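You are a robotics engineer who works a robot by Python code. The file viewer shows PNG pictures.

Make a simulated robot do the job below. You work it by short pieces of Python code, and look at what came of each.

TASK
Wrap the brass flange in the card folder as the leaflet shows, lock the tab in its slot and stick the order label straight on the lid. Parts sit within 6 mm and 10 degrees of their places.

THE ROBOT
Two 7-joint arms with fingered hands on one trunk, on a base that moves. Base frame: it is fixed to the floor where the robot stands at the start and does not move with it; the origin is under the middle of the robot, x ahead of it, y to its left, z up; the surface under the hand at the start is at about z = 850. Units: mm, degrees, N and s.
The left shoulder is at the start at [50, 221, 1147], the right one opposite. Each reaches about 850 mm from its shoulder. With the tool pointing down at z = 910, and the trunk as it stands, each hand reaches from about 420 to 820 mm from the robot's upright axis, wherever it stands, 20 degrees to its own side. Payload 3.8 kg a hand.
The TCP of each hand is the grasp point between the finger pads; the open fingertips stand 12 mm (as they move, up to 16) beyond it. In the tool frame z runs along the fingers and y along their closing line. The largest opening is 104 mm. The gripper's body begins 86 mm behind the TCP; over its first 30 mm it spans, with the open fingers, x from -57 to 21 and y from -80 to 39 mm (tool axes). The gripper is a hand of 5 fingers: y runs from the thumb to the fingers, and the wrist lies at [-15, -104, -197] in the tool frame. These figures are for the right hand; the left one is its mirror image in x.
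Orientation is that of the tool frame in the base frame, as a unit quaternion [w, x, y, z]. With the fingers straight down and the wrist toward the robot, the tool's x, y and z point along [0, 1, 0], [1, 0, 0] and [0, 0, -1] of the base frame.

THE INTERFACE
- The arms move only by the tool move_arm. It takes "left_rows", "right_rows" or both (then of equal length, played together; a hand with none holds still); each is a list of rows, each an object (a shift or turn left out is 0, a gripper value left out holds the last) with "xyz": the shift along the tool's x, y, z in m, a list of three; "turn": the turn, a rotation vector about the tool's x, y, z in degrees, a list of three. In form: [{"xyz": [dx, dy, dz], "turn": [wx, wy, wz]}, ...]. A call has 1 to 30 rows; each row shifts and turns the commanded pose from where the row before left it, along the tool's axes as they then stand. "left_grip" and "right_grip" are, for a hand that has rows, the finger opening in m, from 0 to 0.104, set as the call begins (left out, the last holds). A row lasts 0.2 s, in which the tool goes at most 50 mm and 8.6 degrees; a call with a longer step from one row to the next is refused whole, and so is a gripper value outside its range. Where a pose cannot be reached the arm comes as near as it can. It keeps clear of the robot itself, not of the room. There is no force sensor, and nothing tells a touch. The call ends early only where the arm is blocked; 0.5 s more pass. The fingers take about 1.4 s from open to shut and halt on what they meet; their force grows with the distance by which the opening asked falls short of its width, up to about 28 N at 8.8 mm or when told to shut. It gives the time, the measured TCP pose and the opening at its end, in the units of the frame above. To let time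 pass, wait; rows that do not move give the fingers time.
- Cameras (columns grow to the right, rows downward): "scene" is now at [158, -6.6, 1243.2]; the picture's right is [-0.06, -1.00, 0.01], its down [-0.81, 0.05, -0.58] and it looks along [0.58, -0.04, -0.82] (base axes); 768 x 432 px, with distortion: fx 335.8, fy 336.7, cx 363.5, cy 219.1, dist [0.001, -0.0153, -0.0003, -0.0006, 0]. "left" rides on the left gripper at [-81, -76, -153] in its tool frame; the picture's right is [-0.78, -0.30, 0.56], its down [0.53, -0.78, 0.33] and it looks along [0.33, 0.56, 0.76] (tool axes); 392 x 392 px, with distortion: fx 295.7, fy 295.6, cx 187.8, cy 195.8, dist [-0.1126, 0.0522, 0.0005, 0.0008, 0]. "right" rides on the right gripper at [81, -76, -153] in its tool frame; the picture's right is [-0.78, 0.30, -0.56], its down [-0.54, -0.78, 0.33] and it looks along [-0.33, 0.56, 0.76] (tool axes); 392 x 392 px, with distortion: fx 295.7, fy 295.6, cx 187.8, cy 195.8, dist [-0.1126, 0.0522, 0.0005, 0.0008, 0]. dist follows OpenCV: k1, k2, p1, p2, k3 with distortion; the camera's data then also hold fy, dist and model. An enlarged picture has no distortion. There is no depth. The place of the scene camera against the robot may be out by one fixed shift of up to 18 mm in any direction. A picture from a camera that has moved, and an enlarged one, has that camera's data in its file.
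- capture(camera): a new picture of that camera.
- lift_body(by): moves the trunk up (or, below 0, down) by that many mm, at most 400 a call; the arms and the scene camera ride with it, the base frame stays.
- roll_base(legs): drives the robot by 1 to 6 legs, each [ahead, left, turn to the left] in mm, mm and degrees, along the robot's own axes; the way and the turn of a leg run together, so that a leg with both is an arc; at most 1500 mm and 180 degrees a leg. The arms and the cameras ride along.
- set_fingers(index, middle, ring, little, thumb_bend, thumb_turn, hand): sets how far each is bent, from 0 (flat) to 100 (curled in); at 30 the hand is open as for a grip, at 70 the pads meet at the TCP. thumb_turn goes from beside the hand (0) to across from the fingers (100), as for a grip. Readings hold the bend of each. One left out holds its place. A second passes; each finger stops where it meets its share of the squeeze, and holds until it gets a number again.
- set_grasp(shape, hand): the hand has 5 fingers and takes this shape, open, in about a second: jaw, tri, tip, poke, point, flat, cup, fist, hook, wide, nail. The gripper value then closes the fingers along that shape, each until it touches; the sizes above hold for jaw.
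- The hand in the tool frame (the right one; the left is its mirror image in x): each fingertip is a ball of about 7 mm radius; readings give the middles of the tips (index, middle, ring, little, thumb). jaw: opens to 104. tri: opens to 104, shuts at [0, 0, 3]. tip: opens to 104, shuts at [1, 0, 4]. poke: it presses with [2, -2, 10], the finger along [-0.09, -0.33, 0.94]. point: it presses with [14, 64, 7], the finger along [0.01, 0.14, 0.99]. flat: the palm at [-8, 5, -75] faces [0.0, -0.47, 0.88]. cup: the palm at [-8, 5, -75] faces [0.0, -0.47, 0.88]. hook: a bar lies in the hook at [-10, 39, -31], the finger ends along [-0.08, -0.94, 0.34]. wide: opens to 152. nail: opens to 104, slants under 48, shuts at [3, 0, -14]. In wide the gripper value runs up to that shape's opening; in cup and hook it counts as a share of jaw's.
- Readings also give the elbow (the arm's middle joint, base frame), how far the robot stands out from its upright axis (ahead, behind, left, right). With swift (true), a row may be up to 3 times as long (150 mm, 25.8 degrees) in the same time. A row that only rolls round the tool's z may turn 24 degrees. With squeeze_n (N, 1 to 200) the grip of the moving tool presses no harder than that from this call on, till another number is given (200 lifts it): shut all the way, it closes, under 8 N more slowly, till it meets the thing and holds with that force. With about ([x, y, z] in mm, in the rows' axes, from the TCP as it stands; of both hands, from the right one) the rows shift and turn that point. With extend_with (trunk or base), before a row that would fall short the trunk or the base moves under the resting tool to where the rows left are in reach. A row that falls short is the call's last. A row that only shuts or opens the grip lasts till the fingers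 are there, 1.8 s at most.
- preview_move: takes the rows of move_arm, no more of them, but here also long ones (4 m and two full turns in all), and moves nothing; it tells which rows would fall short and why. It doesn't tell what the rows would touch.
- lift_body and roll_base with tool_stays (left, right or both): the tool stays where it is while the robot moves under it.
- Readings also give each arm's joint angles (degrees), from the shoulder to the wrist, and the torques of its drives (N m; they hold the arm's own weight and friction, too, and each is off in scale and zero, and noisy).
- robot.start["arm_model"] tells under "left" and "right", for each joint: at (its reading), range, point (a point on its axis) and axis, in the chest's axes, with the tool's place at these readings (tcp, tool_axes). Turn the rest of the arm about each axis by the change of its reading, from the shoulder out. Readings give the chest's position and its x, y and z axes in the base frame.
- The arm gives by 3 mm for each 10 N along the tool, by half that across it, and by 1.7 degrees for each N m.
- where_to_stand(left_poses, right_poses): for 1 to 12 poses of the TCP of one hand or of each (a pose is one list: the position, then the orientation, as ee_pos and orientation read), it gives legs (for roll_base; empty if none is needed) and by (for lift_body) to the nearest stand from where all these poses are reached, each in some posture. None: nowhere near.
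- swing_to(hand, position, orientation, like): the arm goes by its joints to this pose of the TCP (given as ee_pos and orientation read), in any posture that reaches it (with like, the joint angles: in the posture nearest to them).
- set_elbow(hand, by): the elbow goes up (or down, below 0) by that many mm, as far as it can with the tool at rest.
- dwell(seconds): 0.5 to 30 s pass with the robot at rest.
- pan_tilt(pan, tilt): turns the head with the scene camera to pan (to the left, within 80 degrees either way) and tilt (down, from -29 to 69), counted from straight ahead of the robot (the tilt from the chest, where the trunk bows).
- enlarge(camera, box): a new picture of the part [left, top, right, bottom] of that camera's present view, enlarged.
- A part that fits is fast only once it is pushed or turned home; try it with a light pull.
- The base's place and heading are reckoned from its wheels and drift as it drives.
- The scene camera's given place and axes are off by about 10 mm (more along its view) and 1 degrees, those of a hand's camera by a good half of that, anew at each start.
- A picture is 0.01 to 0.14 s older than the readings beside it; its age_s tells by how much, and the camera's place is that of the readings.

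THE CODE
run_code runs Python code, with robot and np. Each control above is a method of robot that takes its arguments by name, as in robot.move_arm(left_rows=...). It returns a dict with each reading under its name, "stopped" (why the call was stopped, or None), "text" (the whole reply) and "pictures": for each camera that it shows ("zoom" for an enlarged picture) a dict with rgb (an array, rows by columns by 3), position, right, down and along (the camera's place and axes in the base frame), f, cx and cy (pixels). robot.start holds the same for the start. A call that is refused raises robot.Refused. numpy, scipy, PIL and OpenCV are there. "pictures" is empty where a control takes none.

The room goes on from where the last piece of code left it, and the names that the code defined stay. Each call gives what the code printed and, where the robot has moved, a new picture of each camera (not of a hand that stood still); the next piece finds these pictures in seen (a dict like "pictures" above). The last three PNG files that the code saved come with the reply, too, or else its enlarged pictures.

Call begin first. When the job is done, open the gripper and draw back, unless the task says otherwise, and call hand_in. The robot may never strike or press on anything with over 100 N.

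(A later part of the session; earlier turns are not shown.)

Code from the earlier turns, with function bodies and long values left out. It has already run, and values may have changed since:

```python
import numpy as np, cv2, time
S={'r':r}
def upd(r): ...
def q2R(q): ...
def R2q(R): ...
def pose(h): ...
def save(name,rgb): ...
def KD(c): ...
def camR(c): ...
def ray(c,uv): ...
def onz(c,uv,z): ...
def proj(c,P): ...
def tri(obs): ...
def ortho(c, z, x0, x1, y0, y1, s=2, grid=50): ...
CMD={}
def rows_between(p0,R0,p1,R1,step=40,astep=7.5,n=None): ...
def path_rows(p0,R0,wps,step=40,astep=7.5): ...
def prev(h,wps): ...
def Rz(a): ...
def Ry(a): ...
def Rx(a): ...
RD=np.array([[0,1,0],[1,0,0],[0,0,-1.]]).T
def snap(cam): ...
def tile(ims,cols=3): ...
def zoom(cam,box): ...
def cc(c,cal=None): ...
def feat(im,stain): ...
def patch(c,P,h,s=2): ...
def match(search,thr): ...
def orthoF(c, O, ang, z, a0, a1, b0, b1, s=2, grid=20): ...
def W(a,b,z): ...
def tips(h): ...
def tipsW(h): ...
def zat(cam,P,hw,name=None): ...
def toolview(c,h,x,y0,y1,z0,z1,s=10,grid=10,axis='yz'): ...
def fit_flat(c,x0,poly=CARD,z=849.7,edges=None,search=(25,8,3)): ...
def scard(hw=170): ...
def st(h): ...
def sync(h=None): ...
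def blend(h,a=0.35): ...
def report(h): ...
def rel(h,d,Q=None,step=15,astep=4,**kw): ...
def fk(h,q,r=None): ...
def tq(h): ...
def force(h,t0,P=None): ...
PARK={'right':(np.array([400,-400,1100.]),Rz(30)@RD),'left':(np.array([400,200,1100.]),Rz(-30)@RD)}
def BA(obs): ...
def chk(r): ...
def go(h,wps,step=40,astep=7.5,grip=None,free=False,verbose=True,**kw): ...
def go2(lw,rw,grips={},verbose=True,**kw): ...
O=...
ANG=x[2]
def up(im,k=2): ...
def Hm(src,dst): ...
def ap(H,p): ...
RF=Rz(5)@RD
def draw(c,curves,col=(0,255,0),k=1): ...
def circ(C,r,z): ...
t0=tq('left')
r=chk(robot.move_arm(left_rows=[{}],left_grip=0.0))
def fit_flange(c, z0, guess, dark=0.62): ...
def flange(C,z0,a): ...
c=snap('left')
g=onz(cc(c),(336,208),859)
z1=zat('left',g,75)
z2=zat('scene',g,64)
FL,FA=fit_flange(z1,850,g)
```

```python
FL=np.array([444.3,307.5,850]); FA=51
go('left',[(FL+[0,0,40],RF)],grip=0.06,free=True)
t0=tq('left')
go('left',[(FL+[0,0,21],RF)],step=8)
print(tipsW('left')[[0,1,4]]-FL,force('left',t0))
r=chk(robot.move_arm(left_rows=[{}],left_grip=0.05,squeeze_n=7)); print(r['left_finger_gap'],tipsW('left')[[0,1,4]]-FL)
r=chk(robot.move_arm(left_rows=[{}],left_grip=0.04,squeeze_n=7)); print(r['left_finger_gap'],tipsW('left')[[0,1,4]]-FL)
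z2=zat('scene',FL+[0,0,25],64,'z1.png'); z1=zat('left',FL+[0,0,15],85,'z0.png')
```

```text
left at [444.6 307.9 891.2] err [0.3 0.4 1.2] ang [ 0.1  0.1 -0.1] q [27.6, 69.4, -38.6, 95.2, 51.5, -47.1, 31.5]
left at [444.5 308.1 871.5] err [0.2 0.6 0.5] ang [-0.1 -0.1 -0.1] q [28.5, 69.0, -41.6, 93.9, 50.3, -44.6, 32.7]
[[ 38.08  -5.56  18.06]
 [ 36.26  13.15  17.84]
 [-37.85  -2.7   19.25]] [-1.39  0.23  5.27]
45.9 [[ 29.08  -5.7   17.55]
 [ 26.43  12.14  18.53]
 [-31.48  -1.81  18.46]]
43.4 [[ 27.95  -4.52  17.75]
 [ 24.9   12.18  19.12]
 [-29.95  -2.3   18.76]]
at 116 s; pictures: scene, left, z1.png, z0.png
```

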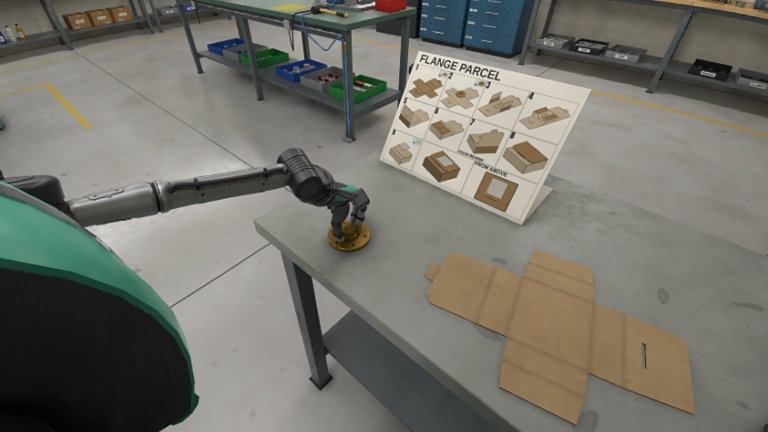

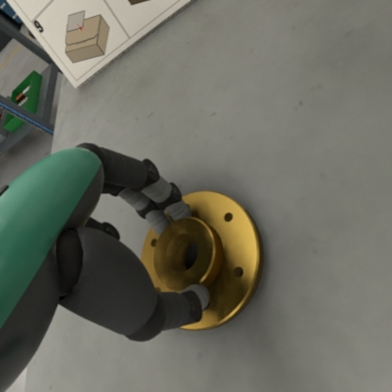

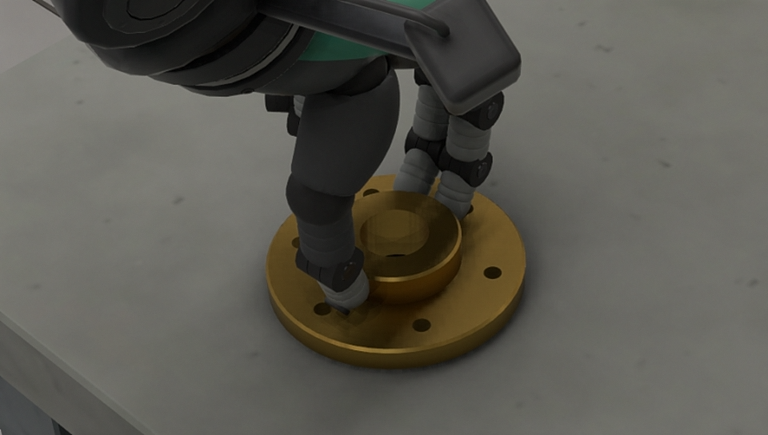

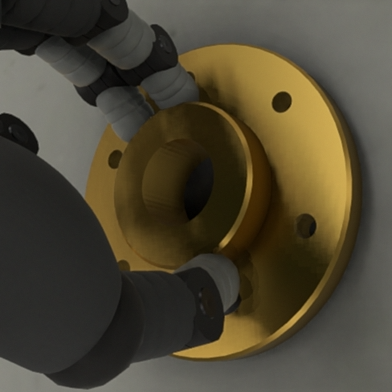

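```python
r=chk(robot.move_arm(left_rows=[{}],left_grip=0.036,squeeze_n=12)); print(r['left_finger_gap'],tips('left')[[0,1,4]])
go('left',[(FL+[0,0,40],RF)],step=4)
print(S['r']['left_finger_gap'],tips('left')[[0,1,4]],force('left',t0))
z2=zat('scene',FL+[0,0,25],64,'z1.png'); z1=zat('left',FL+[0,0,30],85,'z0.png')
```

```text
39.9 [[ -9.2  26.9   4. ]
 [  7.7  27.4   4.1]
 [ -0.4 -29.    2.7]]
left at [444.5 308.7 888.9] err [ 0.2  1.2 -1.1] ang [ 0.1  0.1 -0.2] q [29.3, 70.4, -40.8, 95.5, 52.0, -46.5, 32.3]
35.3 [[ -9.3  25.    3. ]
 [  8.7  24.8   3.8]
 [  0.  -24.7   3.5]] [-1.29  0.12  2.04]
at 118 s; pictures: scene, left, z1.png, z0.png
```

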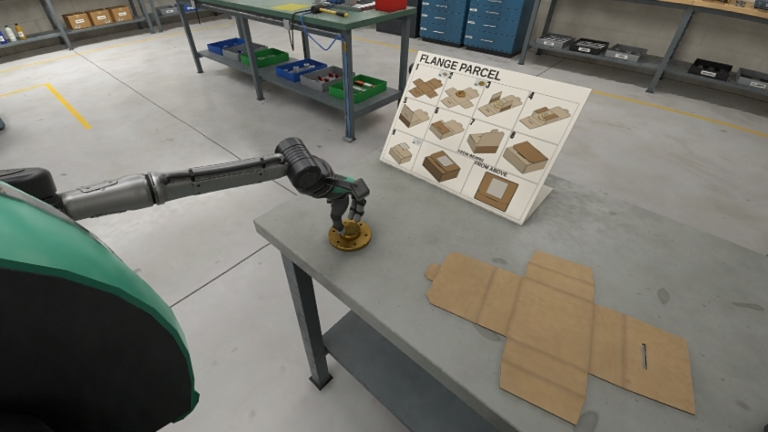

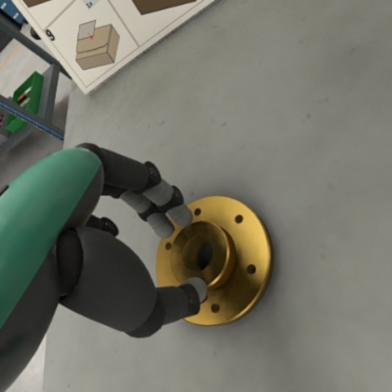

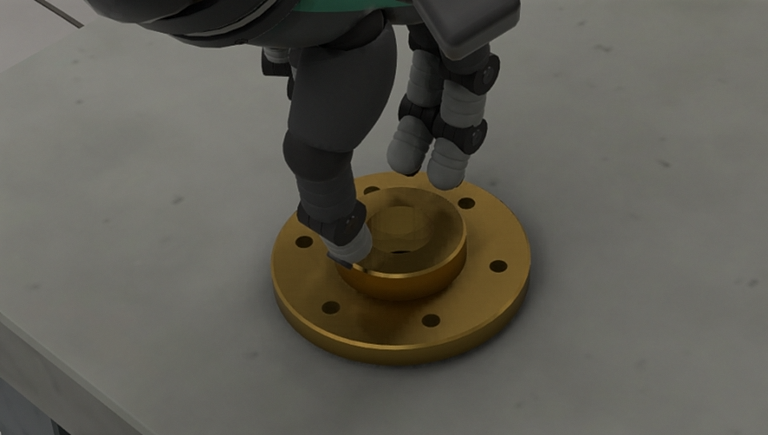

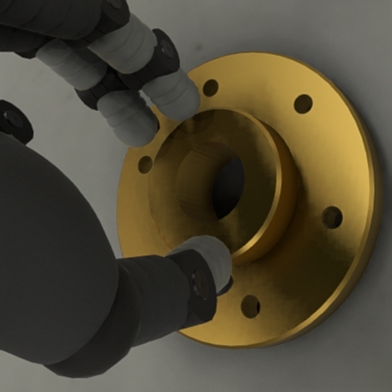

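```python
go('left',[(FL+[0,10,75],RF)],grip=0.104,free=True)
z1=zat('left',FL+[0,0,10],80); FL,FA=fit_flange(z1,850,FL)
def touch(h,d,maxd,thr=4,stepd=1.5,P=None,verbose=True):
    # step along d until the torques show a force against it
    d=np.array(d,float); d/=np.linalg.norm(d)
    rel(h,d*stepd,verbose=False); t0=tq(h); s=stepd
    while s<maxd:
        rel(h,d*stepd,verbose=False); s+=stepd
        F=force(h,t0,P); e=(pose(h)[0]-CMD[h][0])@(-d)
        if verbose: print(' ',round(s,1),'F',np.round(F,1),'lag',round(e,1),'tipz',np.round(tipsW(h)[[0,1,4],2],1))
        if -F@d>thr: return True
    return False
go('left',[(FL+[0,0,35],RF)],free=True); print(tips('left')[[0,1,4]])
go('left',[(FL+[0,0,17],RF)],step=8,free=True)
touch('left',[0,0,-1],12,thr=5)
z2=zat('scene',FL+[0,0,15],64,'z1.png'); z1=zat('left',FL+[0,0,10],110,'z0.png')
```

```text
left at [445.1 318.1 923.2] err [ 0.8  0.6 -1.8] ang [-0.   0.2 -0.2] q [30.9, 73.6, -38.8, 97.4, 56.7, -49.2, 30.0]
flange [120.  448.8 308.   51. ]
left at [449.3 308.8 886.9] err [0.5 0.8 1.9] ang [-0.   0.2 -0.2] q [29.6, 68.9, -40.5, 94.0, 51.8, -46.8, 31.2]
[[ -9.   57.8   3.7]
 [  7.8  59.3   3.9]
 [  0.4 -60.3   1.7]]
left at [450.  307.8 868.1] err [ 1.2 -0.2  1.1] ang [-0.   0.2 -0.2] q [28.6, 67.4, -41.1, 92.2, 50.2, -44.9, 31.3]
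  3.0 F [ 0.9 -0.3 -2.1] lag -0.9 tipz [859.6 859.4 862. ]
  4.5 F [-0.1 -0.1 -0.3] lag -1.4 tipz [857.6 857.4 860. ]
  6.0 F [-0.  -0.7  2.3] lag -0.3 tipz [857.6 857.5 859.1]
  7.5 F [ 0.8 -1.4  2.4] lag 0.7 tipz [857.4 857.2 857.8]
  9.0 F [-0.2 -2.1  6.2] lag 2.1 tipz [857.3 857.3 857.7]
at 124 s; pictures: scene, left, z1.png, z0.png
```

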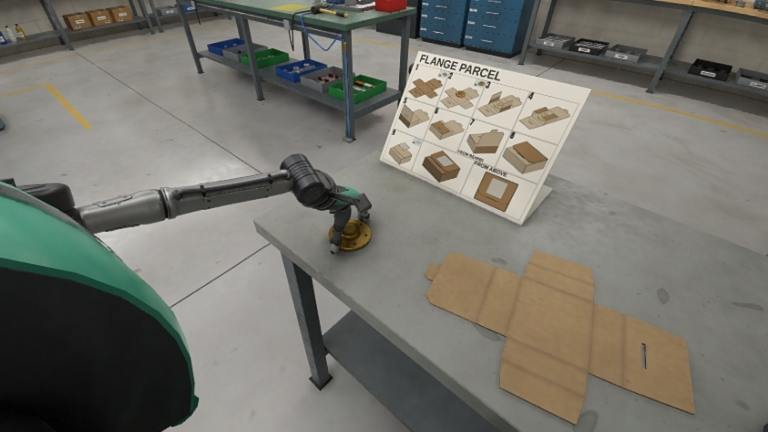

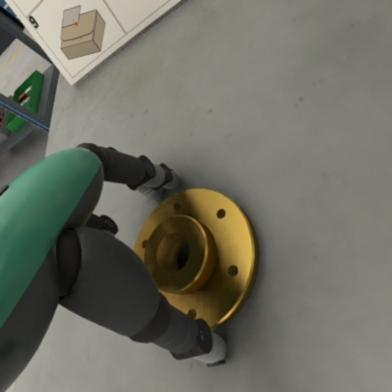

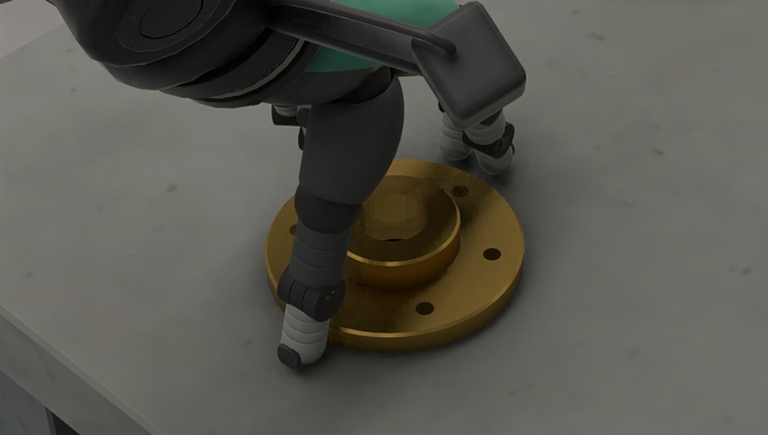

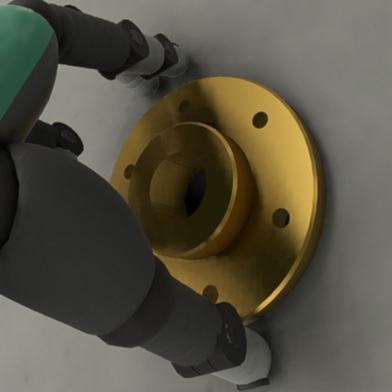

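```python
print(tipsW('left')[[0,1,4]]-FL)
r=chk(robot.move_arm(left_rows=[{}],left_grip=0.088,squeeze_n=7)); print(r['left_finger_gap'],tipsW('left')[[0,1,4]]-FL)
r=chk(robot.move_arm(left_rows=[{}],left_grip=0.078,squeeze_n=18)); print(r['left_finger_gap'],tipsW('left')[[0,1,4]]-FL)
rel('left',[0,0,20],step=4)
print(S['r']['left_finger_gap'],tipsW('left')[[0,1,4]]-FL,force('left',t0))
z2=zat('scene',FL+[0,0,25],64,'z1.png'); z1=zat('left',FL+[0,0,25],110,'z0.png')
```

```text
[[ 58.71  -4.55   7.29]
 [ 57.84  13.64   7.29]
 [-58.71  -6.54   7.7 ]]
89.6 [[ 52.04  -3.33   7.29]
 [ 52.49  14.09   8.18]
 [-52.24  -4.31   7.38]]
89.1 [[ 53.25  -3.04   7.27]
 [ 51.95  13.82   7.02]
 [-49.35  -2.64   6.93]]
left at [448.9 308.7 876.8] err [-0.3  0.8 -1.6] ang [0.1 0.  0.5] q [28.5, 68.4, -40.3, 93.9, 50.2, -46.1, 32.5]
88.3 [[ 52.6   -3.24  22.82]
 [ 51.3   13.61  22.54]
 [-48.3   -3.8   24.27]] [ 0.98  0.35 -7.1 ]
at 128 s; pictures: scene, left, z1.png, z0.png
```

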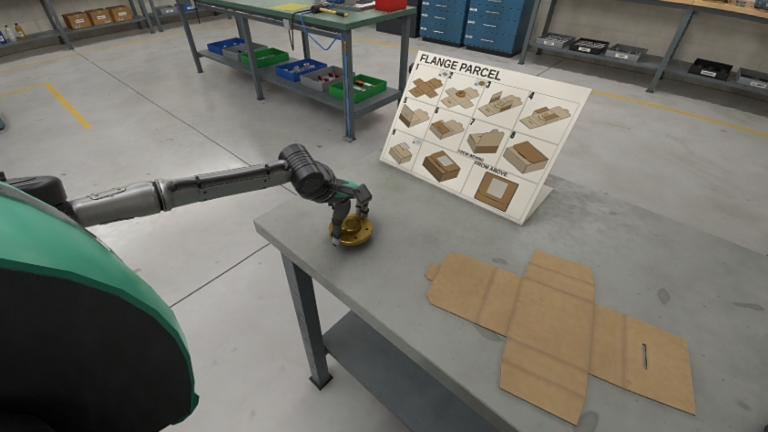

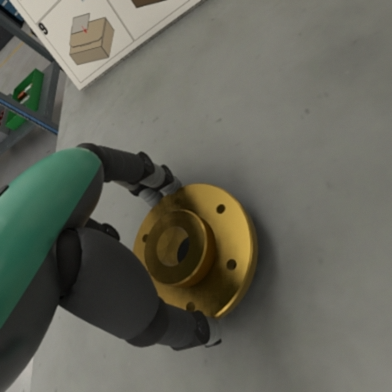

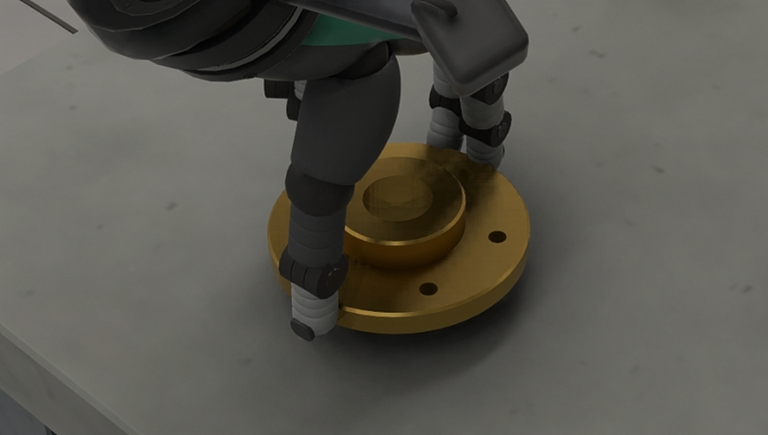

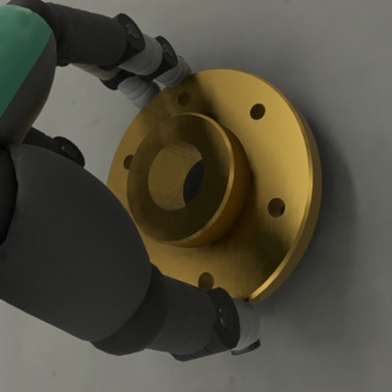

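```python
pc,Rc=CMD['left']; dA=ANG-51
off=Rz(dA)@np.array([1.5,0,0])
tgt=W(0,1,pc[2]+3)-off
go('left',[(pc+[0,-8,3],Rc),(tgt,Rz(dA)@Rc)],step=18,astep=3)
upd(robot.pan_tilt(pan=0,tilt=50))
print(S['r']['left_finger_gap'],tipsW('left')[[0,1,4]])
z1=zat('left',W(0,0,875),110,'z0.png')
z2=zat('scene',W(0,0,875),90,'z1.png')
zb=tipsW('left')[[0,1,4],2].mean()-7.5
f1,a1=fit_flange(z1,zb,W(0,0,0)); f2,a2=fit_flange(z2,zb,W(0,0,0)); print(W(0,1,zb))
```

```text
left at [ 478.  -101.6  879.5] err [ 2.3 -0.2 -1.9] ang [ 0.2 -0.3  0.1] q [49.8, 21.9, -58.8, 82.6, 44.2, -57.8, 8.3]
87.3 [[ 511.75 -142.5   876.06]
 [ 522.51 -129.85  875.4 ]
 [ 439.78  -69.75  876.22]]
flange [  60.   479.9 -105.     7. ]
flange [  46.3  478.4 -104.5    6. ]
[ 476.78 -102.51  868.39]
at 135 s; pictures: scene, left, z0.png, z1.png
```

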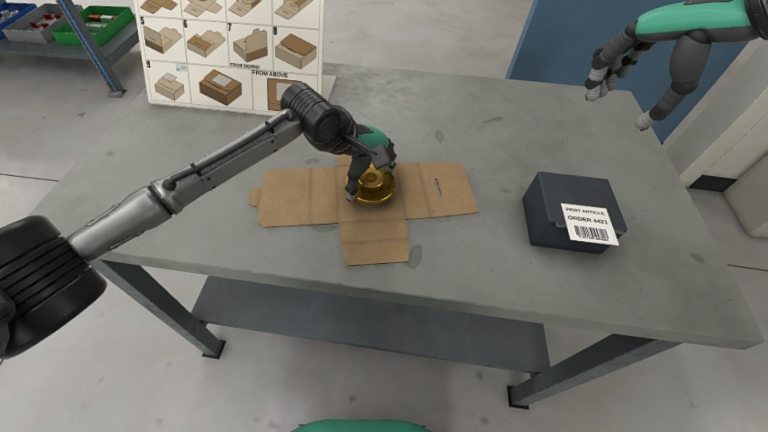

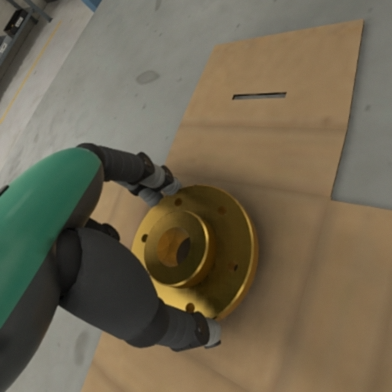

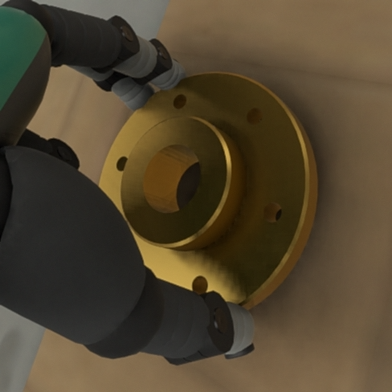

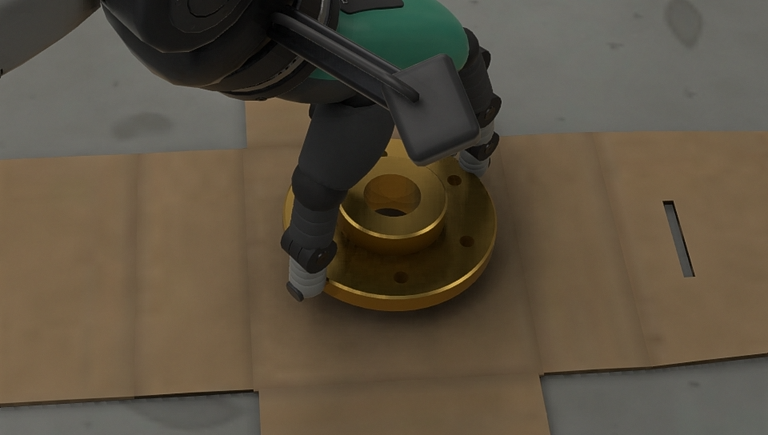

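```python
rel('left',[-1.7,2.0,-10],step=5)
rel('left',[0,0,-7.5],step=2.5)
print(tipsW('left')[[0,1,4]])
r=chk(robot.move_arm(left_rows=[{}],left_grip=0.104,squeeze_n=200))
rel('left',[0,0,50],step=10,free=True)
go('left',[(W(-20,100,1000),None),PARK['left']],free=True)
z=scard(150); x=fit_flat(cc(z),[O[0],O[1],ANG],z=852.5,search=(8,3)); O[:2]=x[:2]; ANG=x[2]
FL,FA=fit_flange(z,853,W(0,0,0)); print(Rz(-ANG)@(FL-W(0,0,0)),FA-ANG)
save('z0.png',draw(z,flange(FL,853,FA),k=2))
```

```text
left at [476.7 -99.6 870.9] err [ 2.7 -0.2 -0.5] ang [-0.  -0.3  0.2] q [49.5, 22.5, -60.0, 82.2, 44.2, -56.1, 8.7]
left at [ 475.6 -100.6  864.4] err [ 1.6 -1.2  0.5] ang [-0.  -0.4  0.2] q [49.0, 22.4, -60.1, 81.6, 43.9, -55.1, 8.4]
[[ 508.25 -141.34  859.88]
 [ 519.91 -128.55  860.06]
 [ 437.19  -68.45  860.78]]
left at [ 473.9 -100.4  914.3] err [-0.1 -1.   0.4] ang [ 0.1 -0.4  0.2] q [51.8, 23.7, -58.0, 87.0, 45.6, -61.7, 10.1]
left at [ 401.9  200.1 1097.6] err [ 1.9  0.1 -2.4] ang [-0.3 -0.2 -0.2] q [44.5, 75.8, -29.0, 112.5, 85.3, -69.1, 0.0]
fit [ 476.72 -103.64    5.15] n 316 / 316 med 0.2510891018961537
flange [ 120.   475.7 -102.6    4. ]
[ -0.91   1.09 853.  ] -1.1504554758094896
at 142 s; pictures: scene, left, z0.png
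```

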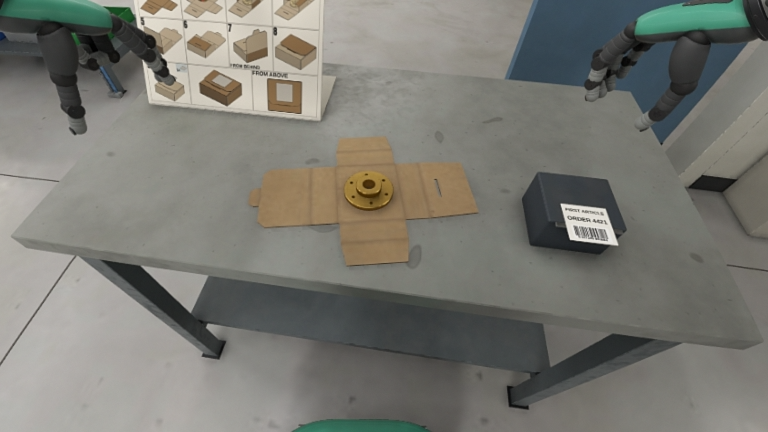

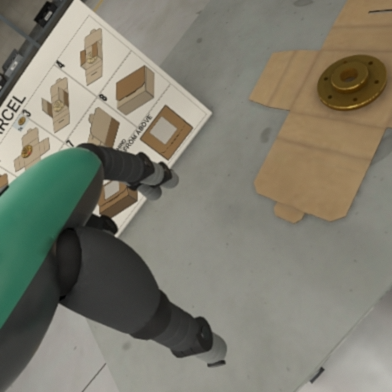

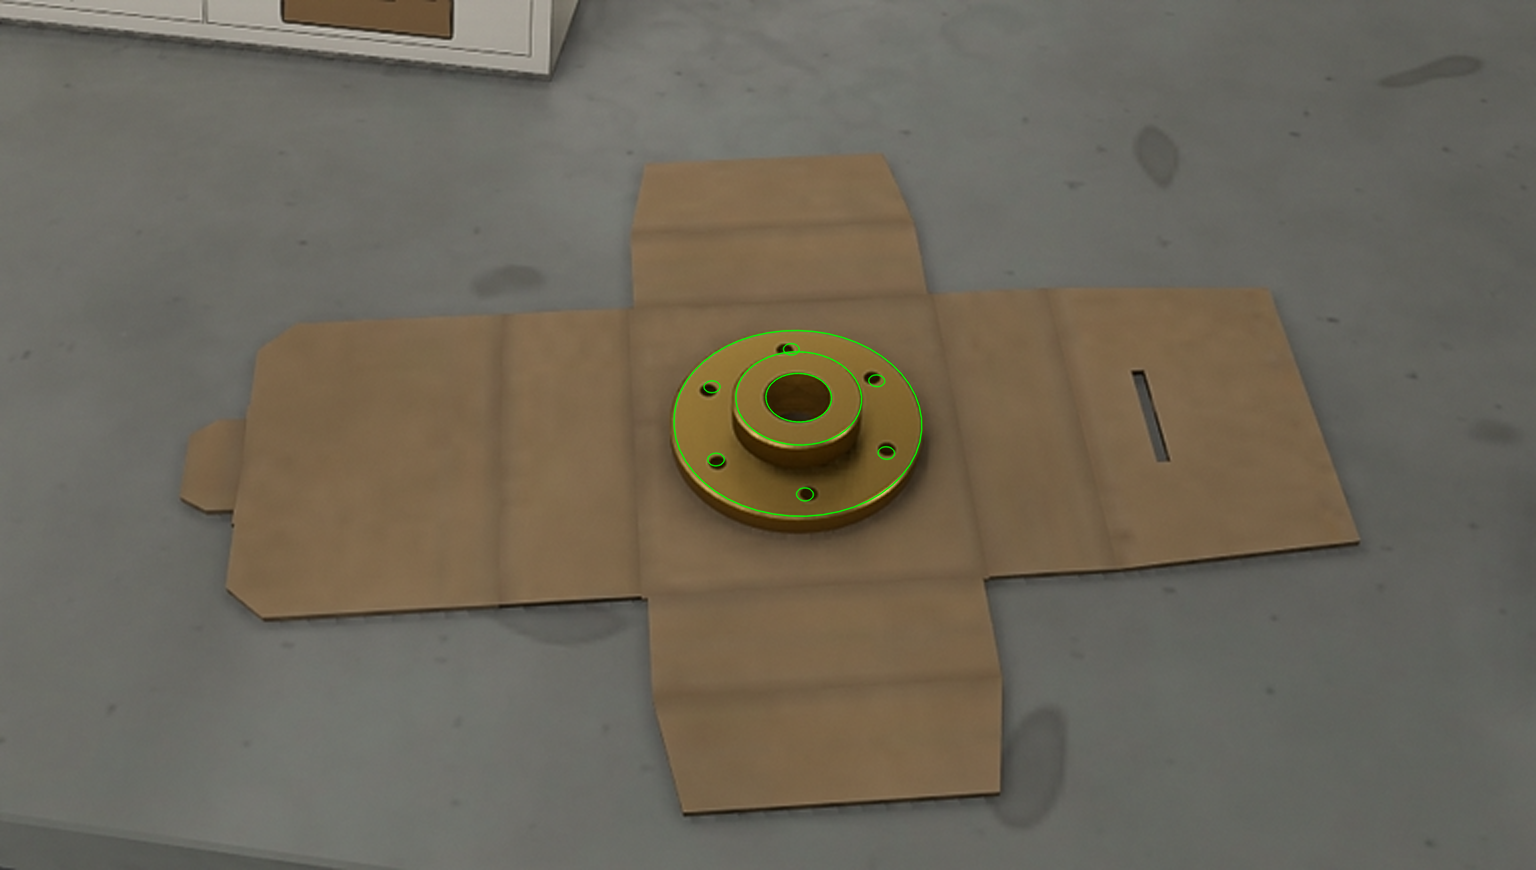

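```python
c=cc(snap('scene')); P=np.array([380,-230,1200.])
x=c['position']-P; x/=np.linalg.norm(x)
zz=np.array([0,0,-1.]); zz-=x*(zz@x); zz/=np.linalg.norm(zz); R=np.stack([x,np.cross(zz,x),zz],1)
go('right',[(P,R)],free=True)
upd(robot.pan_tilt(pan=-24,tilt=15))
ims=[]
def shot(label):
    p,R=pose('right'); z=zat('scene',p+R@[0,0,-50],190)
    im=toolview(cc(z),'right',0,-110,130,-160,30,s=2,grid=20); cv2.putText(im,label,(150,372),0,0.6,(255,0,0),2); ims.append(im)
    print(label,S['r']['right_bend'],S['r']['right_fingertips'])
for sh in ['point','poke','hook','flat']:
    upd(robot.set_grasp(shape=sh,hand='right')); shot(sh)
upd(robot.set_grasp(shape='jaw',hand='right')); shot('jaw')
for b,t,tt in [(0,0,97),(15,15,97),(45,45,97),(60,60,97),(70,70,50),(85,0,0),(100,60,0)]:
    upd(robot.set_fingers(index=b,middle=b,ring=b,little=b,thumb_bend=t,thumb_turn=tt,hand='right')); shot(f'{b} {t} {tt}')
save('t.png',tile(ims,4))
```

```text
right at [ 381.5 -227.9 1200.6] err [1.5 2.1 0.6] ang [-0.2  0.4 -0. ] q [69.5, 35.5, -32.4, 88.8, 100.0, -102.9, -9.2]
point [26.0, 97.0, 98.0, 97.0, 99.0, 60.0] [[14.7, 65.5, -2.7], [-9.9, -7.3, -52.0], [-25.1, -10.1, -59.8], [-36.8, -10.2, -62.4], [17.9, 32.1, -26.8]]
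poke [64.0, 89.0, 93.0, 93.0, 0.0, 8.0] [[1.5, 7.6, 4.9], [-9.5, -2.4, -41.3], [-24.8, -6.8, -53.3], [-37.5, -7.7, -56.6], [37.1, 38.8, -30.6]]
hook [58.0, 51.0, 55.0, 63.0, 35.0, 15.0] [[8.0, 34.3, -16.0], [-10.8, 37.9, -8.4], [-28.3, 32.7, -13.7], [-47.8, 24.4, -27.7], [49.6, 49.3, -42.8]]
flat [2.0, 1.0, 6.0, 7.0, 34.0, 11.0] [[11.7, 93.6, -23.5], [-11.0, 104.8, -18.0], [-31.9, 92.9, -17.9], [-54.1, 71.2, -32.3], [40.7, 56.1, -46.0]]
jaw [29.0, 29.0, 25.0, 24.0, 32.0, 90.0] [[6.3, 60.2, 2.2], [-11.3, 60.9, 3.6], [-27.7, 67.0, -0.7], [-44.1, 60.8, -21.5], [8.4, -51.6, 3.5]]
0 0 97 [11.0, 4.0, 0.0, 0.0, 6.0, 95.0] [[11.4, 83.9, -12.0], [-10.8, 101.7, -15.8], [-33.6, 97.8, -24.2], [-52.6, 76.1, -36.4], [6.8, -78.9, -8.0]]
15 15 97 [15.0, 15.0, 15.0, 16.0, 16.0, 98.0] [[8.8, 79.1, -8.2], [-11.0, 85.2, -2.6], [-30.3, 80.7, -9.5], [-47.6, 67.8, -27.0], [5.9, -71.8, -3.5]]
45 45 97 [42.0, 42.0, 42.0, 45.0, 44.0, 97.0] [[5.5, 43.0, 4.6], [-11.1, 42.4, 5.3], [-27.9, 44.1, 0.7], [-41.9, 41.0, -11.7], [3.7, -41.9, 3.1]]
60 60 97 [60.0, 59.0, 60.0, 53.0, 60.0, 99.0] [[6.1, 19.8, 4.0], [-10.9, 20.8, 4.2], [-28.3, 20.8, 1.1], [-44.0, 30.6, -11.4], [3.5, -21.0, 3.4]]
70 70 50 [70.0, 70.0, 70.0, 70.0, 70.0, 74.0] [[7.0, 7.0, 4.2], [-11.7, 7.4, 4.1], [-28.1, 7.6, 1.1], [-43.0, 9.5, -11.9], [40.2, -10.6, -2.0]]
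85 0 0 [77.0, 82.0, 82.0, 80.0, 9.0, 36.0] [[5.1, -9.6, -7.7], [-9.6, -12.7, -19.7], [-24.3, -15.1, -23.0], [-34.4, -9.4, -26.8], [85.0, -66.3, -41.8]]
100 60 0 [86.0, 94.0, 94.0, 91.0, 48.0, 6.0] [[5.3, -17.9, -29.1], [-9.9, -15.5, -48.1], [-22.6, -19.6, -51.9], [-31.2, -19.3, -47.8], [96.7, 4.3, -65.2]]
at 161 s; pictures: scene, right, t.png
```

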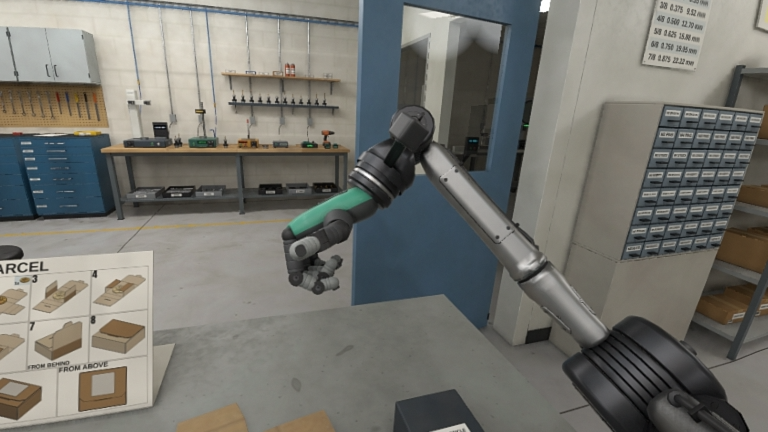

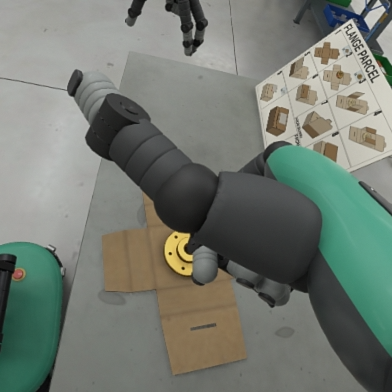

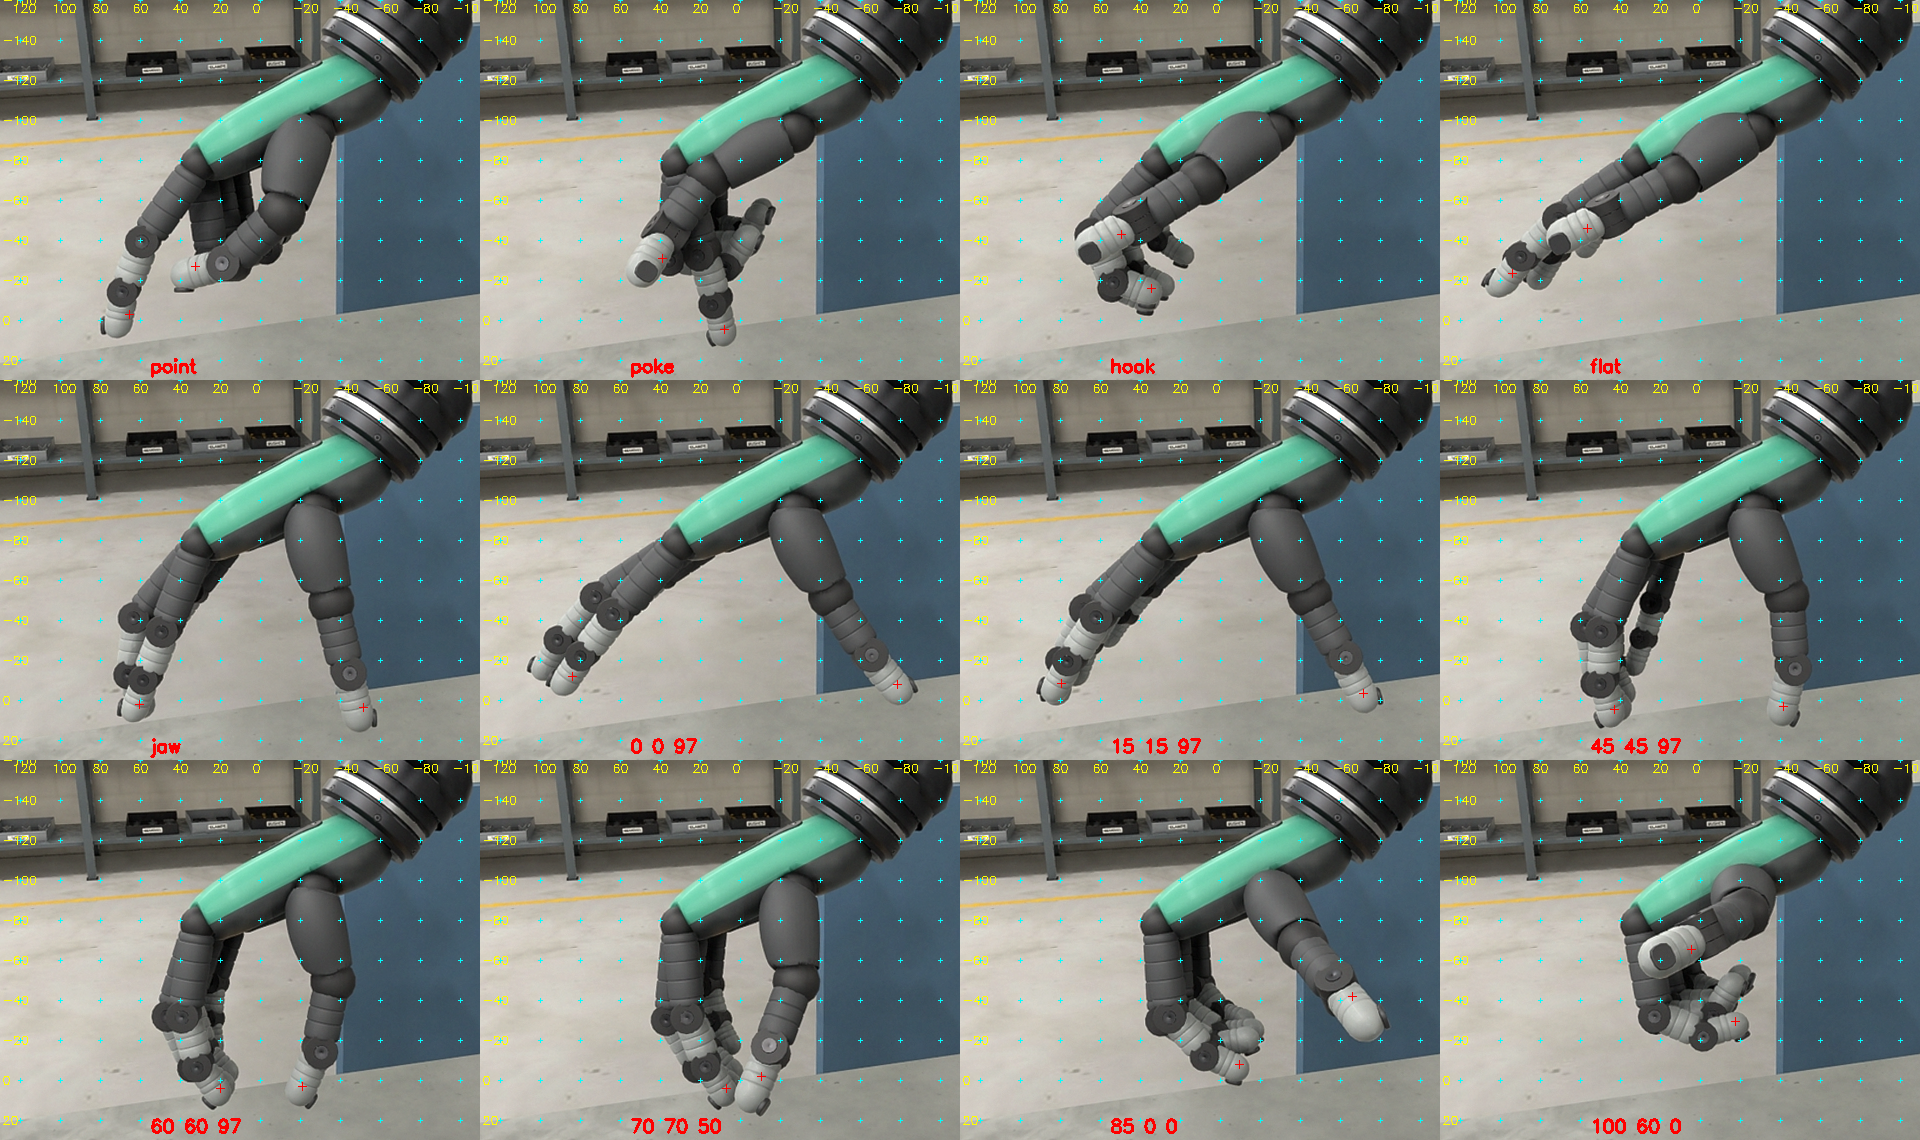

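```python
def spheres(h,p=None,R=None,T=None):
    if p is None: p,R=pose(h)
    sx=1 if h=='right' else -1; T=tips(h) if T is None else T
    out=[]
    def cap(a,b,r,m=True):
        a=np.array(a,float);b=np.array(b,float)
        if m: a[0]*=sx;b[0]*=sx
        for s in np.linspace(0,1,max(2,int(np.linalg.norm(b-a)/r*1.5)+1)): out.append(np.r_[p+R@(a+s*(b-a)),r])
    for x in(5,-15,-40): cap((x,-50,-120),(x,25,-82),15)
    cap((-15,-62,-137),(-15,-85,-170),36); cap((-15,-104,-197),(-15,-120,-220),42)
    cap((84,-82,-160),(92,-96,-180),26); cap((-15,-85,-170),(84,-90,-175),9)
    for i,x in enumerate((8,-11,-29,-46)):
        m=np.array([x*sx,30,-78.]); t=T[i]; k=np.array([x*sx,47 if t[1]<62 else 47+(t[1]-62)*.7,-35.]) if t[2]>-38 else np.array([x*sx,30,-30.])
        cap(m,k,9,False); 
        if t[2]<-38: k2=np.array([x*sx,3,-30.]); cap(k,k2,8,False); cap(k2,t,7,False)
        else: cap(k,t,8,False)
    cap(np.array([10*sx,-25,-90]),T[4],11,False)
    return np.array(out)
def clear(pl=None,pr=None):
    A=spheres('left',*(pl or (None,None))); B=spheres('right',*(pr or (None,None)))
    D=np.linalg.norm(A[:,None,:3]-B[None,:,:3],axis=2)-A[:,None,3]-B[None,:,3]
    i,j=np.unravel_index(D.argmin(),D.shape); return round(D.min(),1),np.round(A[i]),np.round(B[j])
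def tippose(h,P,R,i=0,T=None):
    t=tips(h)[i] if T is None else np.array(T,float); return (np.array(P,float)-R@t,R)
def Rc_(yaw,pitch=0,roll=0):
    # yaw in the card frame; pitch>0 lifts the fingers forward; roll about the forward line
    return Rz(ANG+yaw)@Rx(roll)@Ry(-pitch)@RD
def C(P): return Rz(-ANG)@(np.array(P,float)-[O[0],O[1],0])
go('right',[([400,-300,1080],Rz(30)@RD)],free=True)
upd(robot.set_grasp(shape='nail',hand='right')); upd(robot.dwell(seconds=1))
chk(robot.move_arm(right_rows=[{}],right_grip=0.03))
upd(robot.set_fingers(thumb_bend=30,thumb_turn=10,hand='right'))
upd(robot.set_grasp(shape='point',hand='left')); upd(robot.dwell(seconds=1.5))
upd(robot.pan_tilt(pan=0,tilt=48))
print(tips('right'),tips('left'))
pl=tippose('left',W(92,45,861),Rc_(-75)); pr=tippose('right',W(166,-25,859),Rc_(15))
print(clear(pl,pr)); print(prev('left',[pl])['text'][:200]); print(prev('right',[pr])['text'][:200])
```

```text
right at [ 399.4 -299.7 1080.6] err [-0.6  0.3  0.6] ang [-0.   0.2 -0. ] q [46.4, 58.0, -31.8, 119.0, 67.1, -79.1, 15.1]
[[  2.   22.2 -14.3]
 [ -8.1  -4.1 -46.7]
 [-24.8  -7.  -55.1]
 [-36.4  -7.8 -61.4]
 [104.5 -35.1 -66.8]] [[-14.5  62.    0.6]
 [ 10.6  -6.4 -57.4]
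 [ 25.7  -9.7 -61.8]
 [ 36.6  -9.5 -67.3]
 [-17.3  30.4 -26.3]]
(np.float64(-8.5), array([564., -30., 909.,   9.]), array([555., -37., 911.,  11.]))
every row is in reach
left fingertips at the last pose, as now bent (base frame): [[565.0, -51.0, 860.0], [563.0, 23.0, 918.0], [576.0, 31.0, 922.0], [588.0, 35.0, 927.0], [551.0, -21.0, 887.0]]
right hand would fall short: row 1 (row 1: the arm is stretched; short by 11.0 mm and 0.0 degrees; the last pose is in reach with the trunk moved by -150.0 mm; with extend_with the robot looks for a p
at 172 s; pictures: scene, right, left
```

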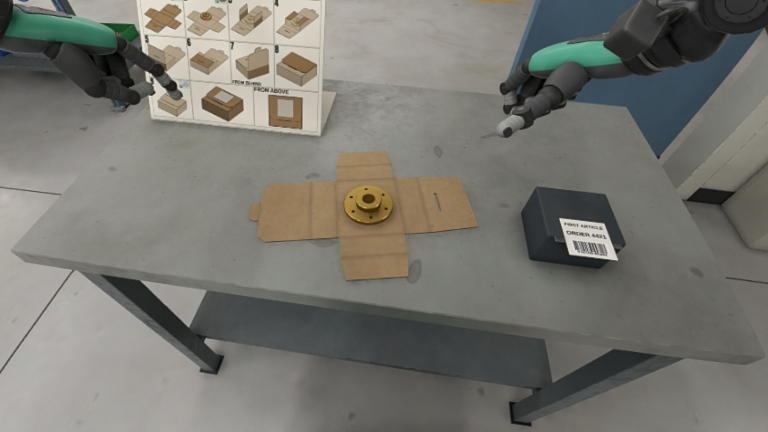

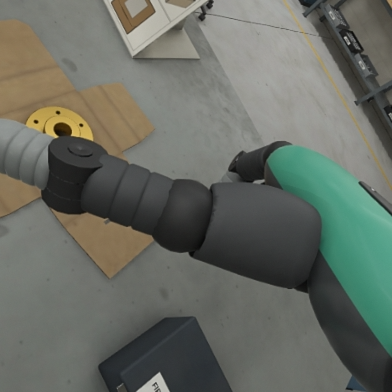

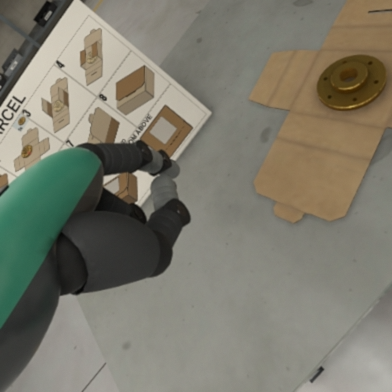

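```python
upd(robot.set_fingers(thumb_bend=100,thumb_turn=0,hand='right')); upd(robot.dwell(seconds=1)); print(tips('right')[[0,4]])
upd(robot.set_fingers(thumb_bend=100,thumb_turn=25,hand='right')); upd(robot.dwell(seconds=1)); print(tips('right')[[0,4]])
chk(robot.lift_body(by=-90)); sync()
print(pose('left')[0],pose('right')[0])
pl=tippose('left',W(92,45,861),Rc_(-75)); pr=tippose('right',W(166,-25,859),Rc_(15))
print(clear(pl,pr)); print(prev('left',[pl])['text'][:200]); print(prev('right',[pr])['text'][:200])
```

```text
[[  2.   22.2 -14.3]
 [ 40.3  43.7 -54.1]]
[[  2.   22.2 -14.3]
 [ 37.4  40.  -45.8]]
[ 400.3  200.7 1009.9] [ 399.6 -300.8  991.9]
(np.float64(54.5), array([560., -13., 944.,  15.]), array([ 518.,  -73., 1005.,   26.]))
every row is in reach
left fingertips at the last pose, as now bent (base frame): [[564.0, -51.0, 859.0], [563.0, 23.0, 917.0], [576.0, 30.0, 921.0], [587.0, 35.0, 926.0], [550.0, -21.0, 886.0]]
every row is in reach
right fingertips at the last pose, as now bent (base frame): [[645.0, -113.0, 858.0], [624.0, -133.0, 891.0], [627.0, -149.0, 899.0], [630.0, -159.0, 906.0], [650.0, -74.0, 890.0
at 178 s; pictures: scene, right, left
```

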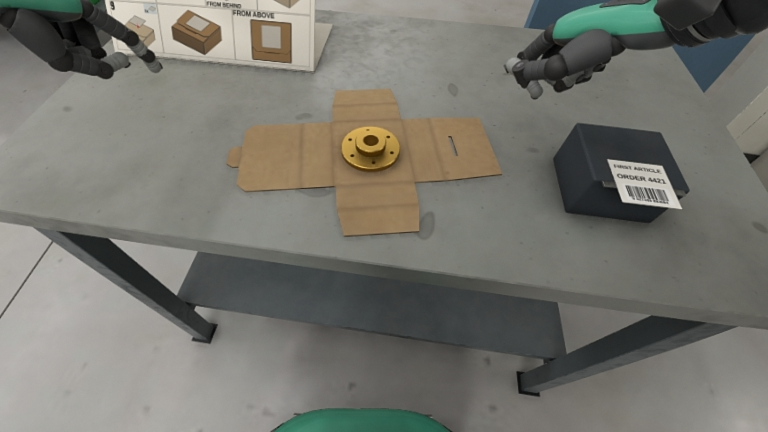

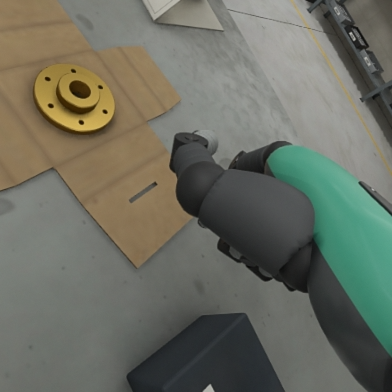

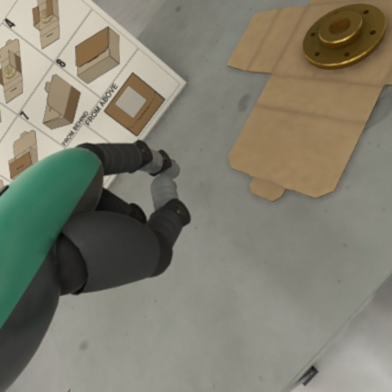

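```python
upd(robot.pan_tilt(pan=0,tilt=35))
TL=tips('left')[0].copy(); TN=tips('right')[0].copy()
go('left',[tippose('left',W(92,45,920),Rc_(-75),T=TL),tippose('left',W(92,45,872),Rc_(-75),T=TL)],free=True)
go('left',[tippose('left',W(92,45,866),Rc_(-75),T=TL)],free=True)
touch('left',[0,0,-1],15,thr=7,stepd=2,P=W(92,45,853))
go('right',[tippose('right',W(170,-25,940),Rc_(8),T=TN),tippose('right',W(170,-25,875),Rc_(8),T=TN)],free=True)
go('right',[tippose('right',W(170,-25,865),Rc_(8),T=TN)],free=True)
touch('right',[0,0,-1],15,thr=2.5,stepd=1.2,P=W(170,-25,850))
print(C(tipsW('right')[0]),C(tipsW('left')[0]))
zat('left',W(160,-25,860),50,'z0.png'); zat('scene',W(160,-25,860),64,'z1.png')
```

```text
left at [557.3  11.5 870.5] err [ 0.7 -1.1 -2.1] ang [-0.   0.1 -0.2] q [65.3, 22.7, -42.6, 61.1, 75.2, -76.1, -49.5]
left at [555.   12.  865.8] err [-1.6 -0.6 -0.8] ang [ 0.1  0.2 -0.2] q [64.9, 22.6, -42.6, 60.6, 75.2, -75.7, -50.1]
  4 F [-0.1 -0.1  0.3] lag -1.5 tipz [860.2 918.2 887.1]
  6 F [0.3 0.2 0.5] lag -0.3 tipz [859.4 917.4 886.3]
  8 F [0.2 1.1 2.6] lag -0.0 tipz [858.1 915.7 884.7]
  10 F [-0.6  2.8  6.5] lag 1.9 tipz [858.4 915.5 884.7]
  12 F [-0.7  2.5  8.3] lag 2.7 tipz [857.8 914.3 883.8]
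right at [ 628.8 -120.2  860.9] err [1.7 0.1 0.2] ang [-0.1 -0.2 -0.1] q [69.6, 4.4, -50.5, 51.3, 31.1, -62.6, 23.3]
right at [ 628.7 -120.4  850.9] err [ 1.6 -0.1  0.2] ang [-0.1 -0.2 -0.1] q [68.9, 4.3, -50.6, 50.7, 30.7, -61.5, 23.3]
  2.4 F [-0.1 -0.   0.3] lag -0.1 tipz [862.6 895.  894.1]
  3.6 F [ 0.1  0.1 -0. ] lag 0.2 tipz [861.7 894.1 893.2]
  4.8 F [ 0.7 -0.  -0.6] lag -0.5 tipz [859.9 892.2 891.4]
  6.0 F [ 1.   0.5 -0.2] lag -1.4 tipz [857.8 890.1 889.3]
  7.2 F [ 0.5 -0.1  0.9] lag -0.7 tipz [857.3 889.6 888.8]
  8.4 F [1.2 0.  1.6] lag 0.8 tipz [857.6 889.9 889.1]
  9.6 F [ 1.3 -0.3  3.2] lag 1.7 tipz [857.3 889.6 888.9]
[170.44 -25.85 857.35] [ 90.87  46.07 859.18]
at 193 s; pictures: scene, right, left, z0.png, z1.png
```

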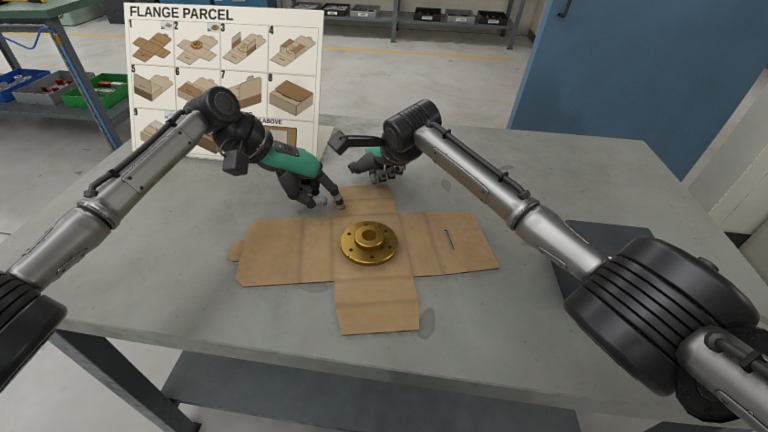

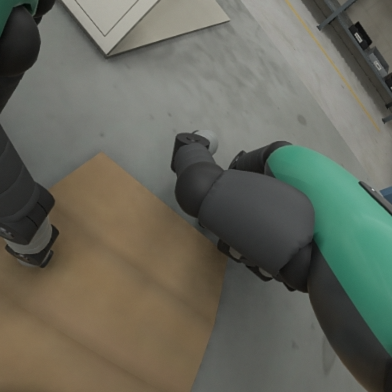

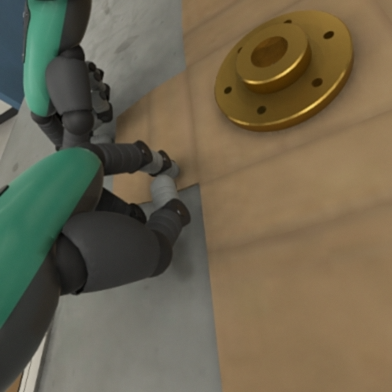

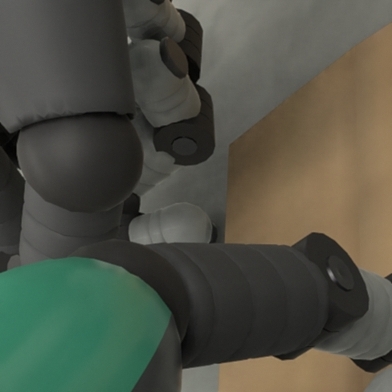

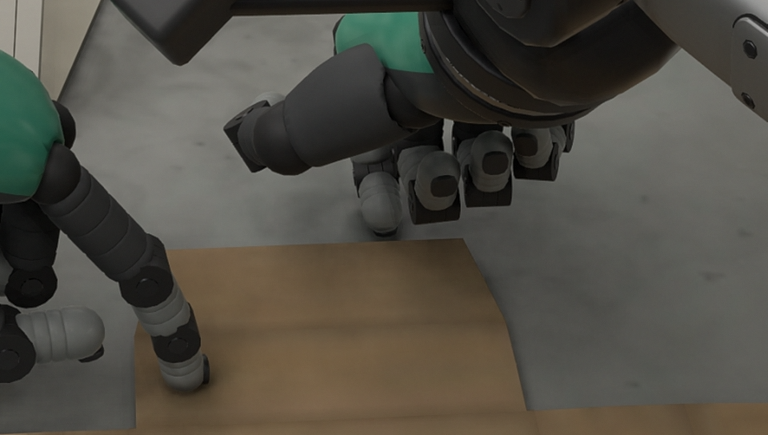

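```python
A=Rz(ANG)@np.array([1.,0,0]); B=Rz(ANG)@np.array([0,1.,0]); U=np.array([0,0,1.])
rel('right',U*0.7-A*2,verbose=False); t0=tq('right'); ims=[]
for i in range(7):
    rel('right',-A*2,verbose=False)
    print(i,C(tipsW('right')[0]),C(CMD['right'][0]+CMD['right'][1]@TN),tips('right')[0],Rz(-ANG)@force('right',t0,W(160,-25,852)))
    if i in(2,4,6): ims.append(zat('left',W(160,-25,860),33)['rgb'])
save('z0.png',tile(ims,3)); zat('scene',W(160,-25,860),64,'z1.png')
```

```text
0 [166.17 -23.95 857.52] [166.54 -25.09 856.19] [  2.   22.2 -14.3] [-0.19  0.    1.37]
1 [164.19 -22.96 856.66] [164.54 -25.09 856.19] [  2.   22.2 -14.3] [-0.17  0.23  0.26]
2 [163.46 -23.21 857.13] [162.54 -25.09 856.19] [  2.2  23.1 -14. ] [0.81 0.55 0.45]
3 [163.68 -25.09 857.37] [160.54 -25.09 856.19] [  1.1  24.5 -14.3] [2.21 0.69 1.14]
4 [163.12 -24.17 858.77] [158.54 -25.09 856.19] [  1.1  26.1 -13.8] [3.57 0.96 1.91]
5 [161.95 -22.32 857.69] [156.54 -25.09 856.19] [  1.   26.7 -12.9] [ 4.85 -0.4   3.17]
6 [160.26 -24.52 858.35] [154.54 -25.09 856.19] [  1.   26.7 -12.9] [4.04 0.03 3.18]
at 198 s; pictures: scene, right, z0.png, z1.png
```

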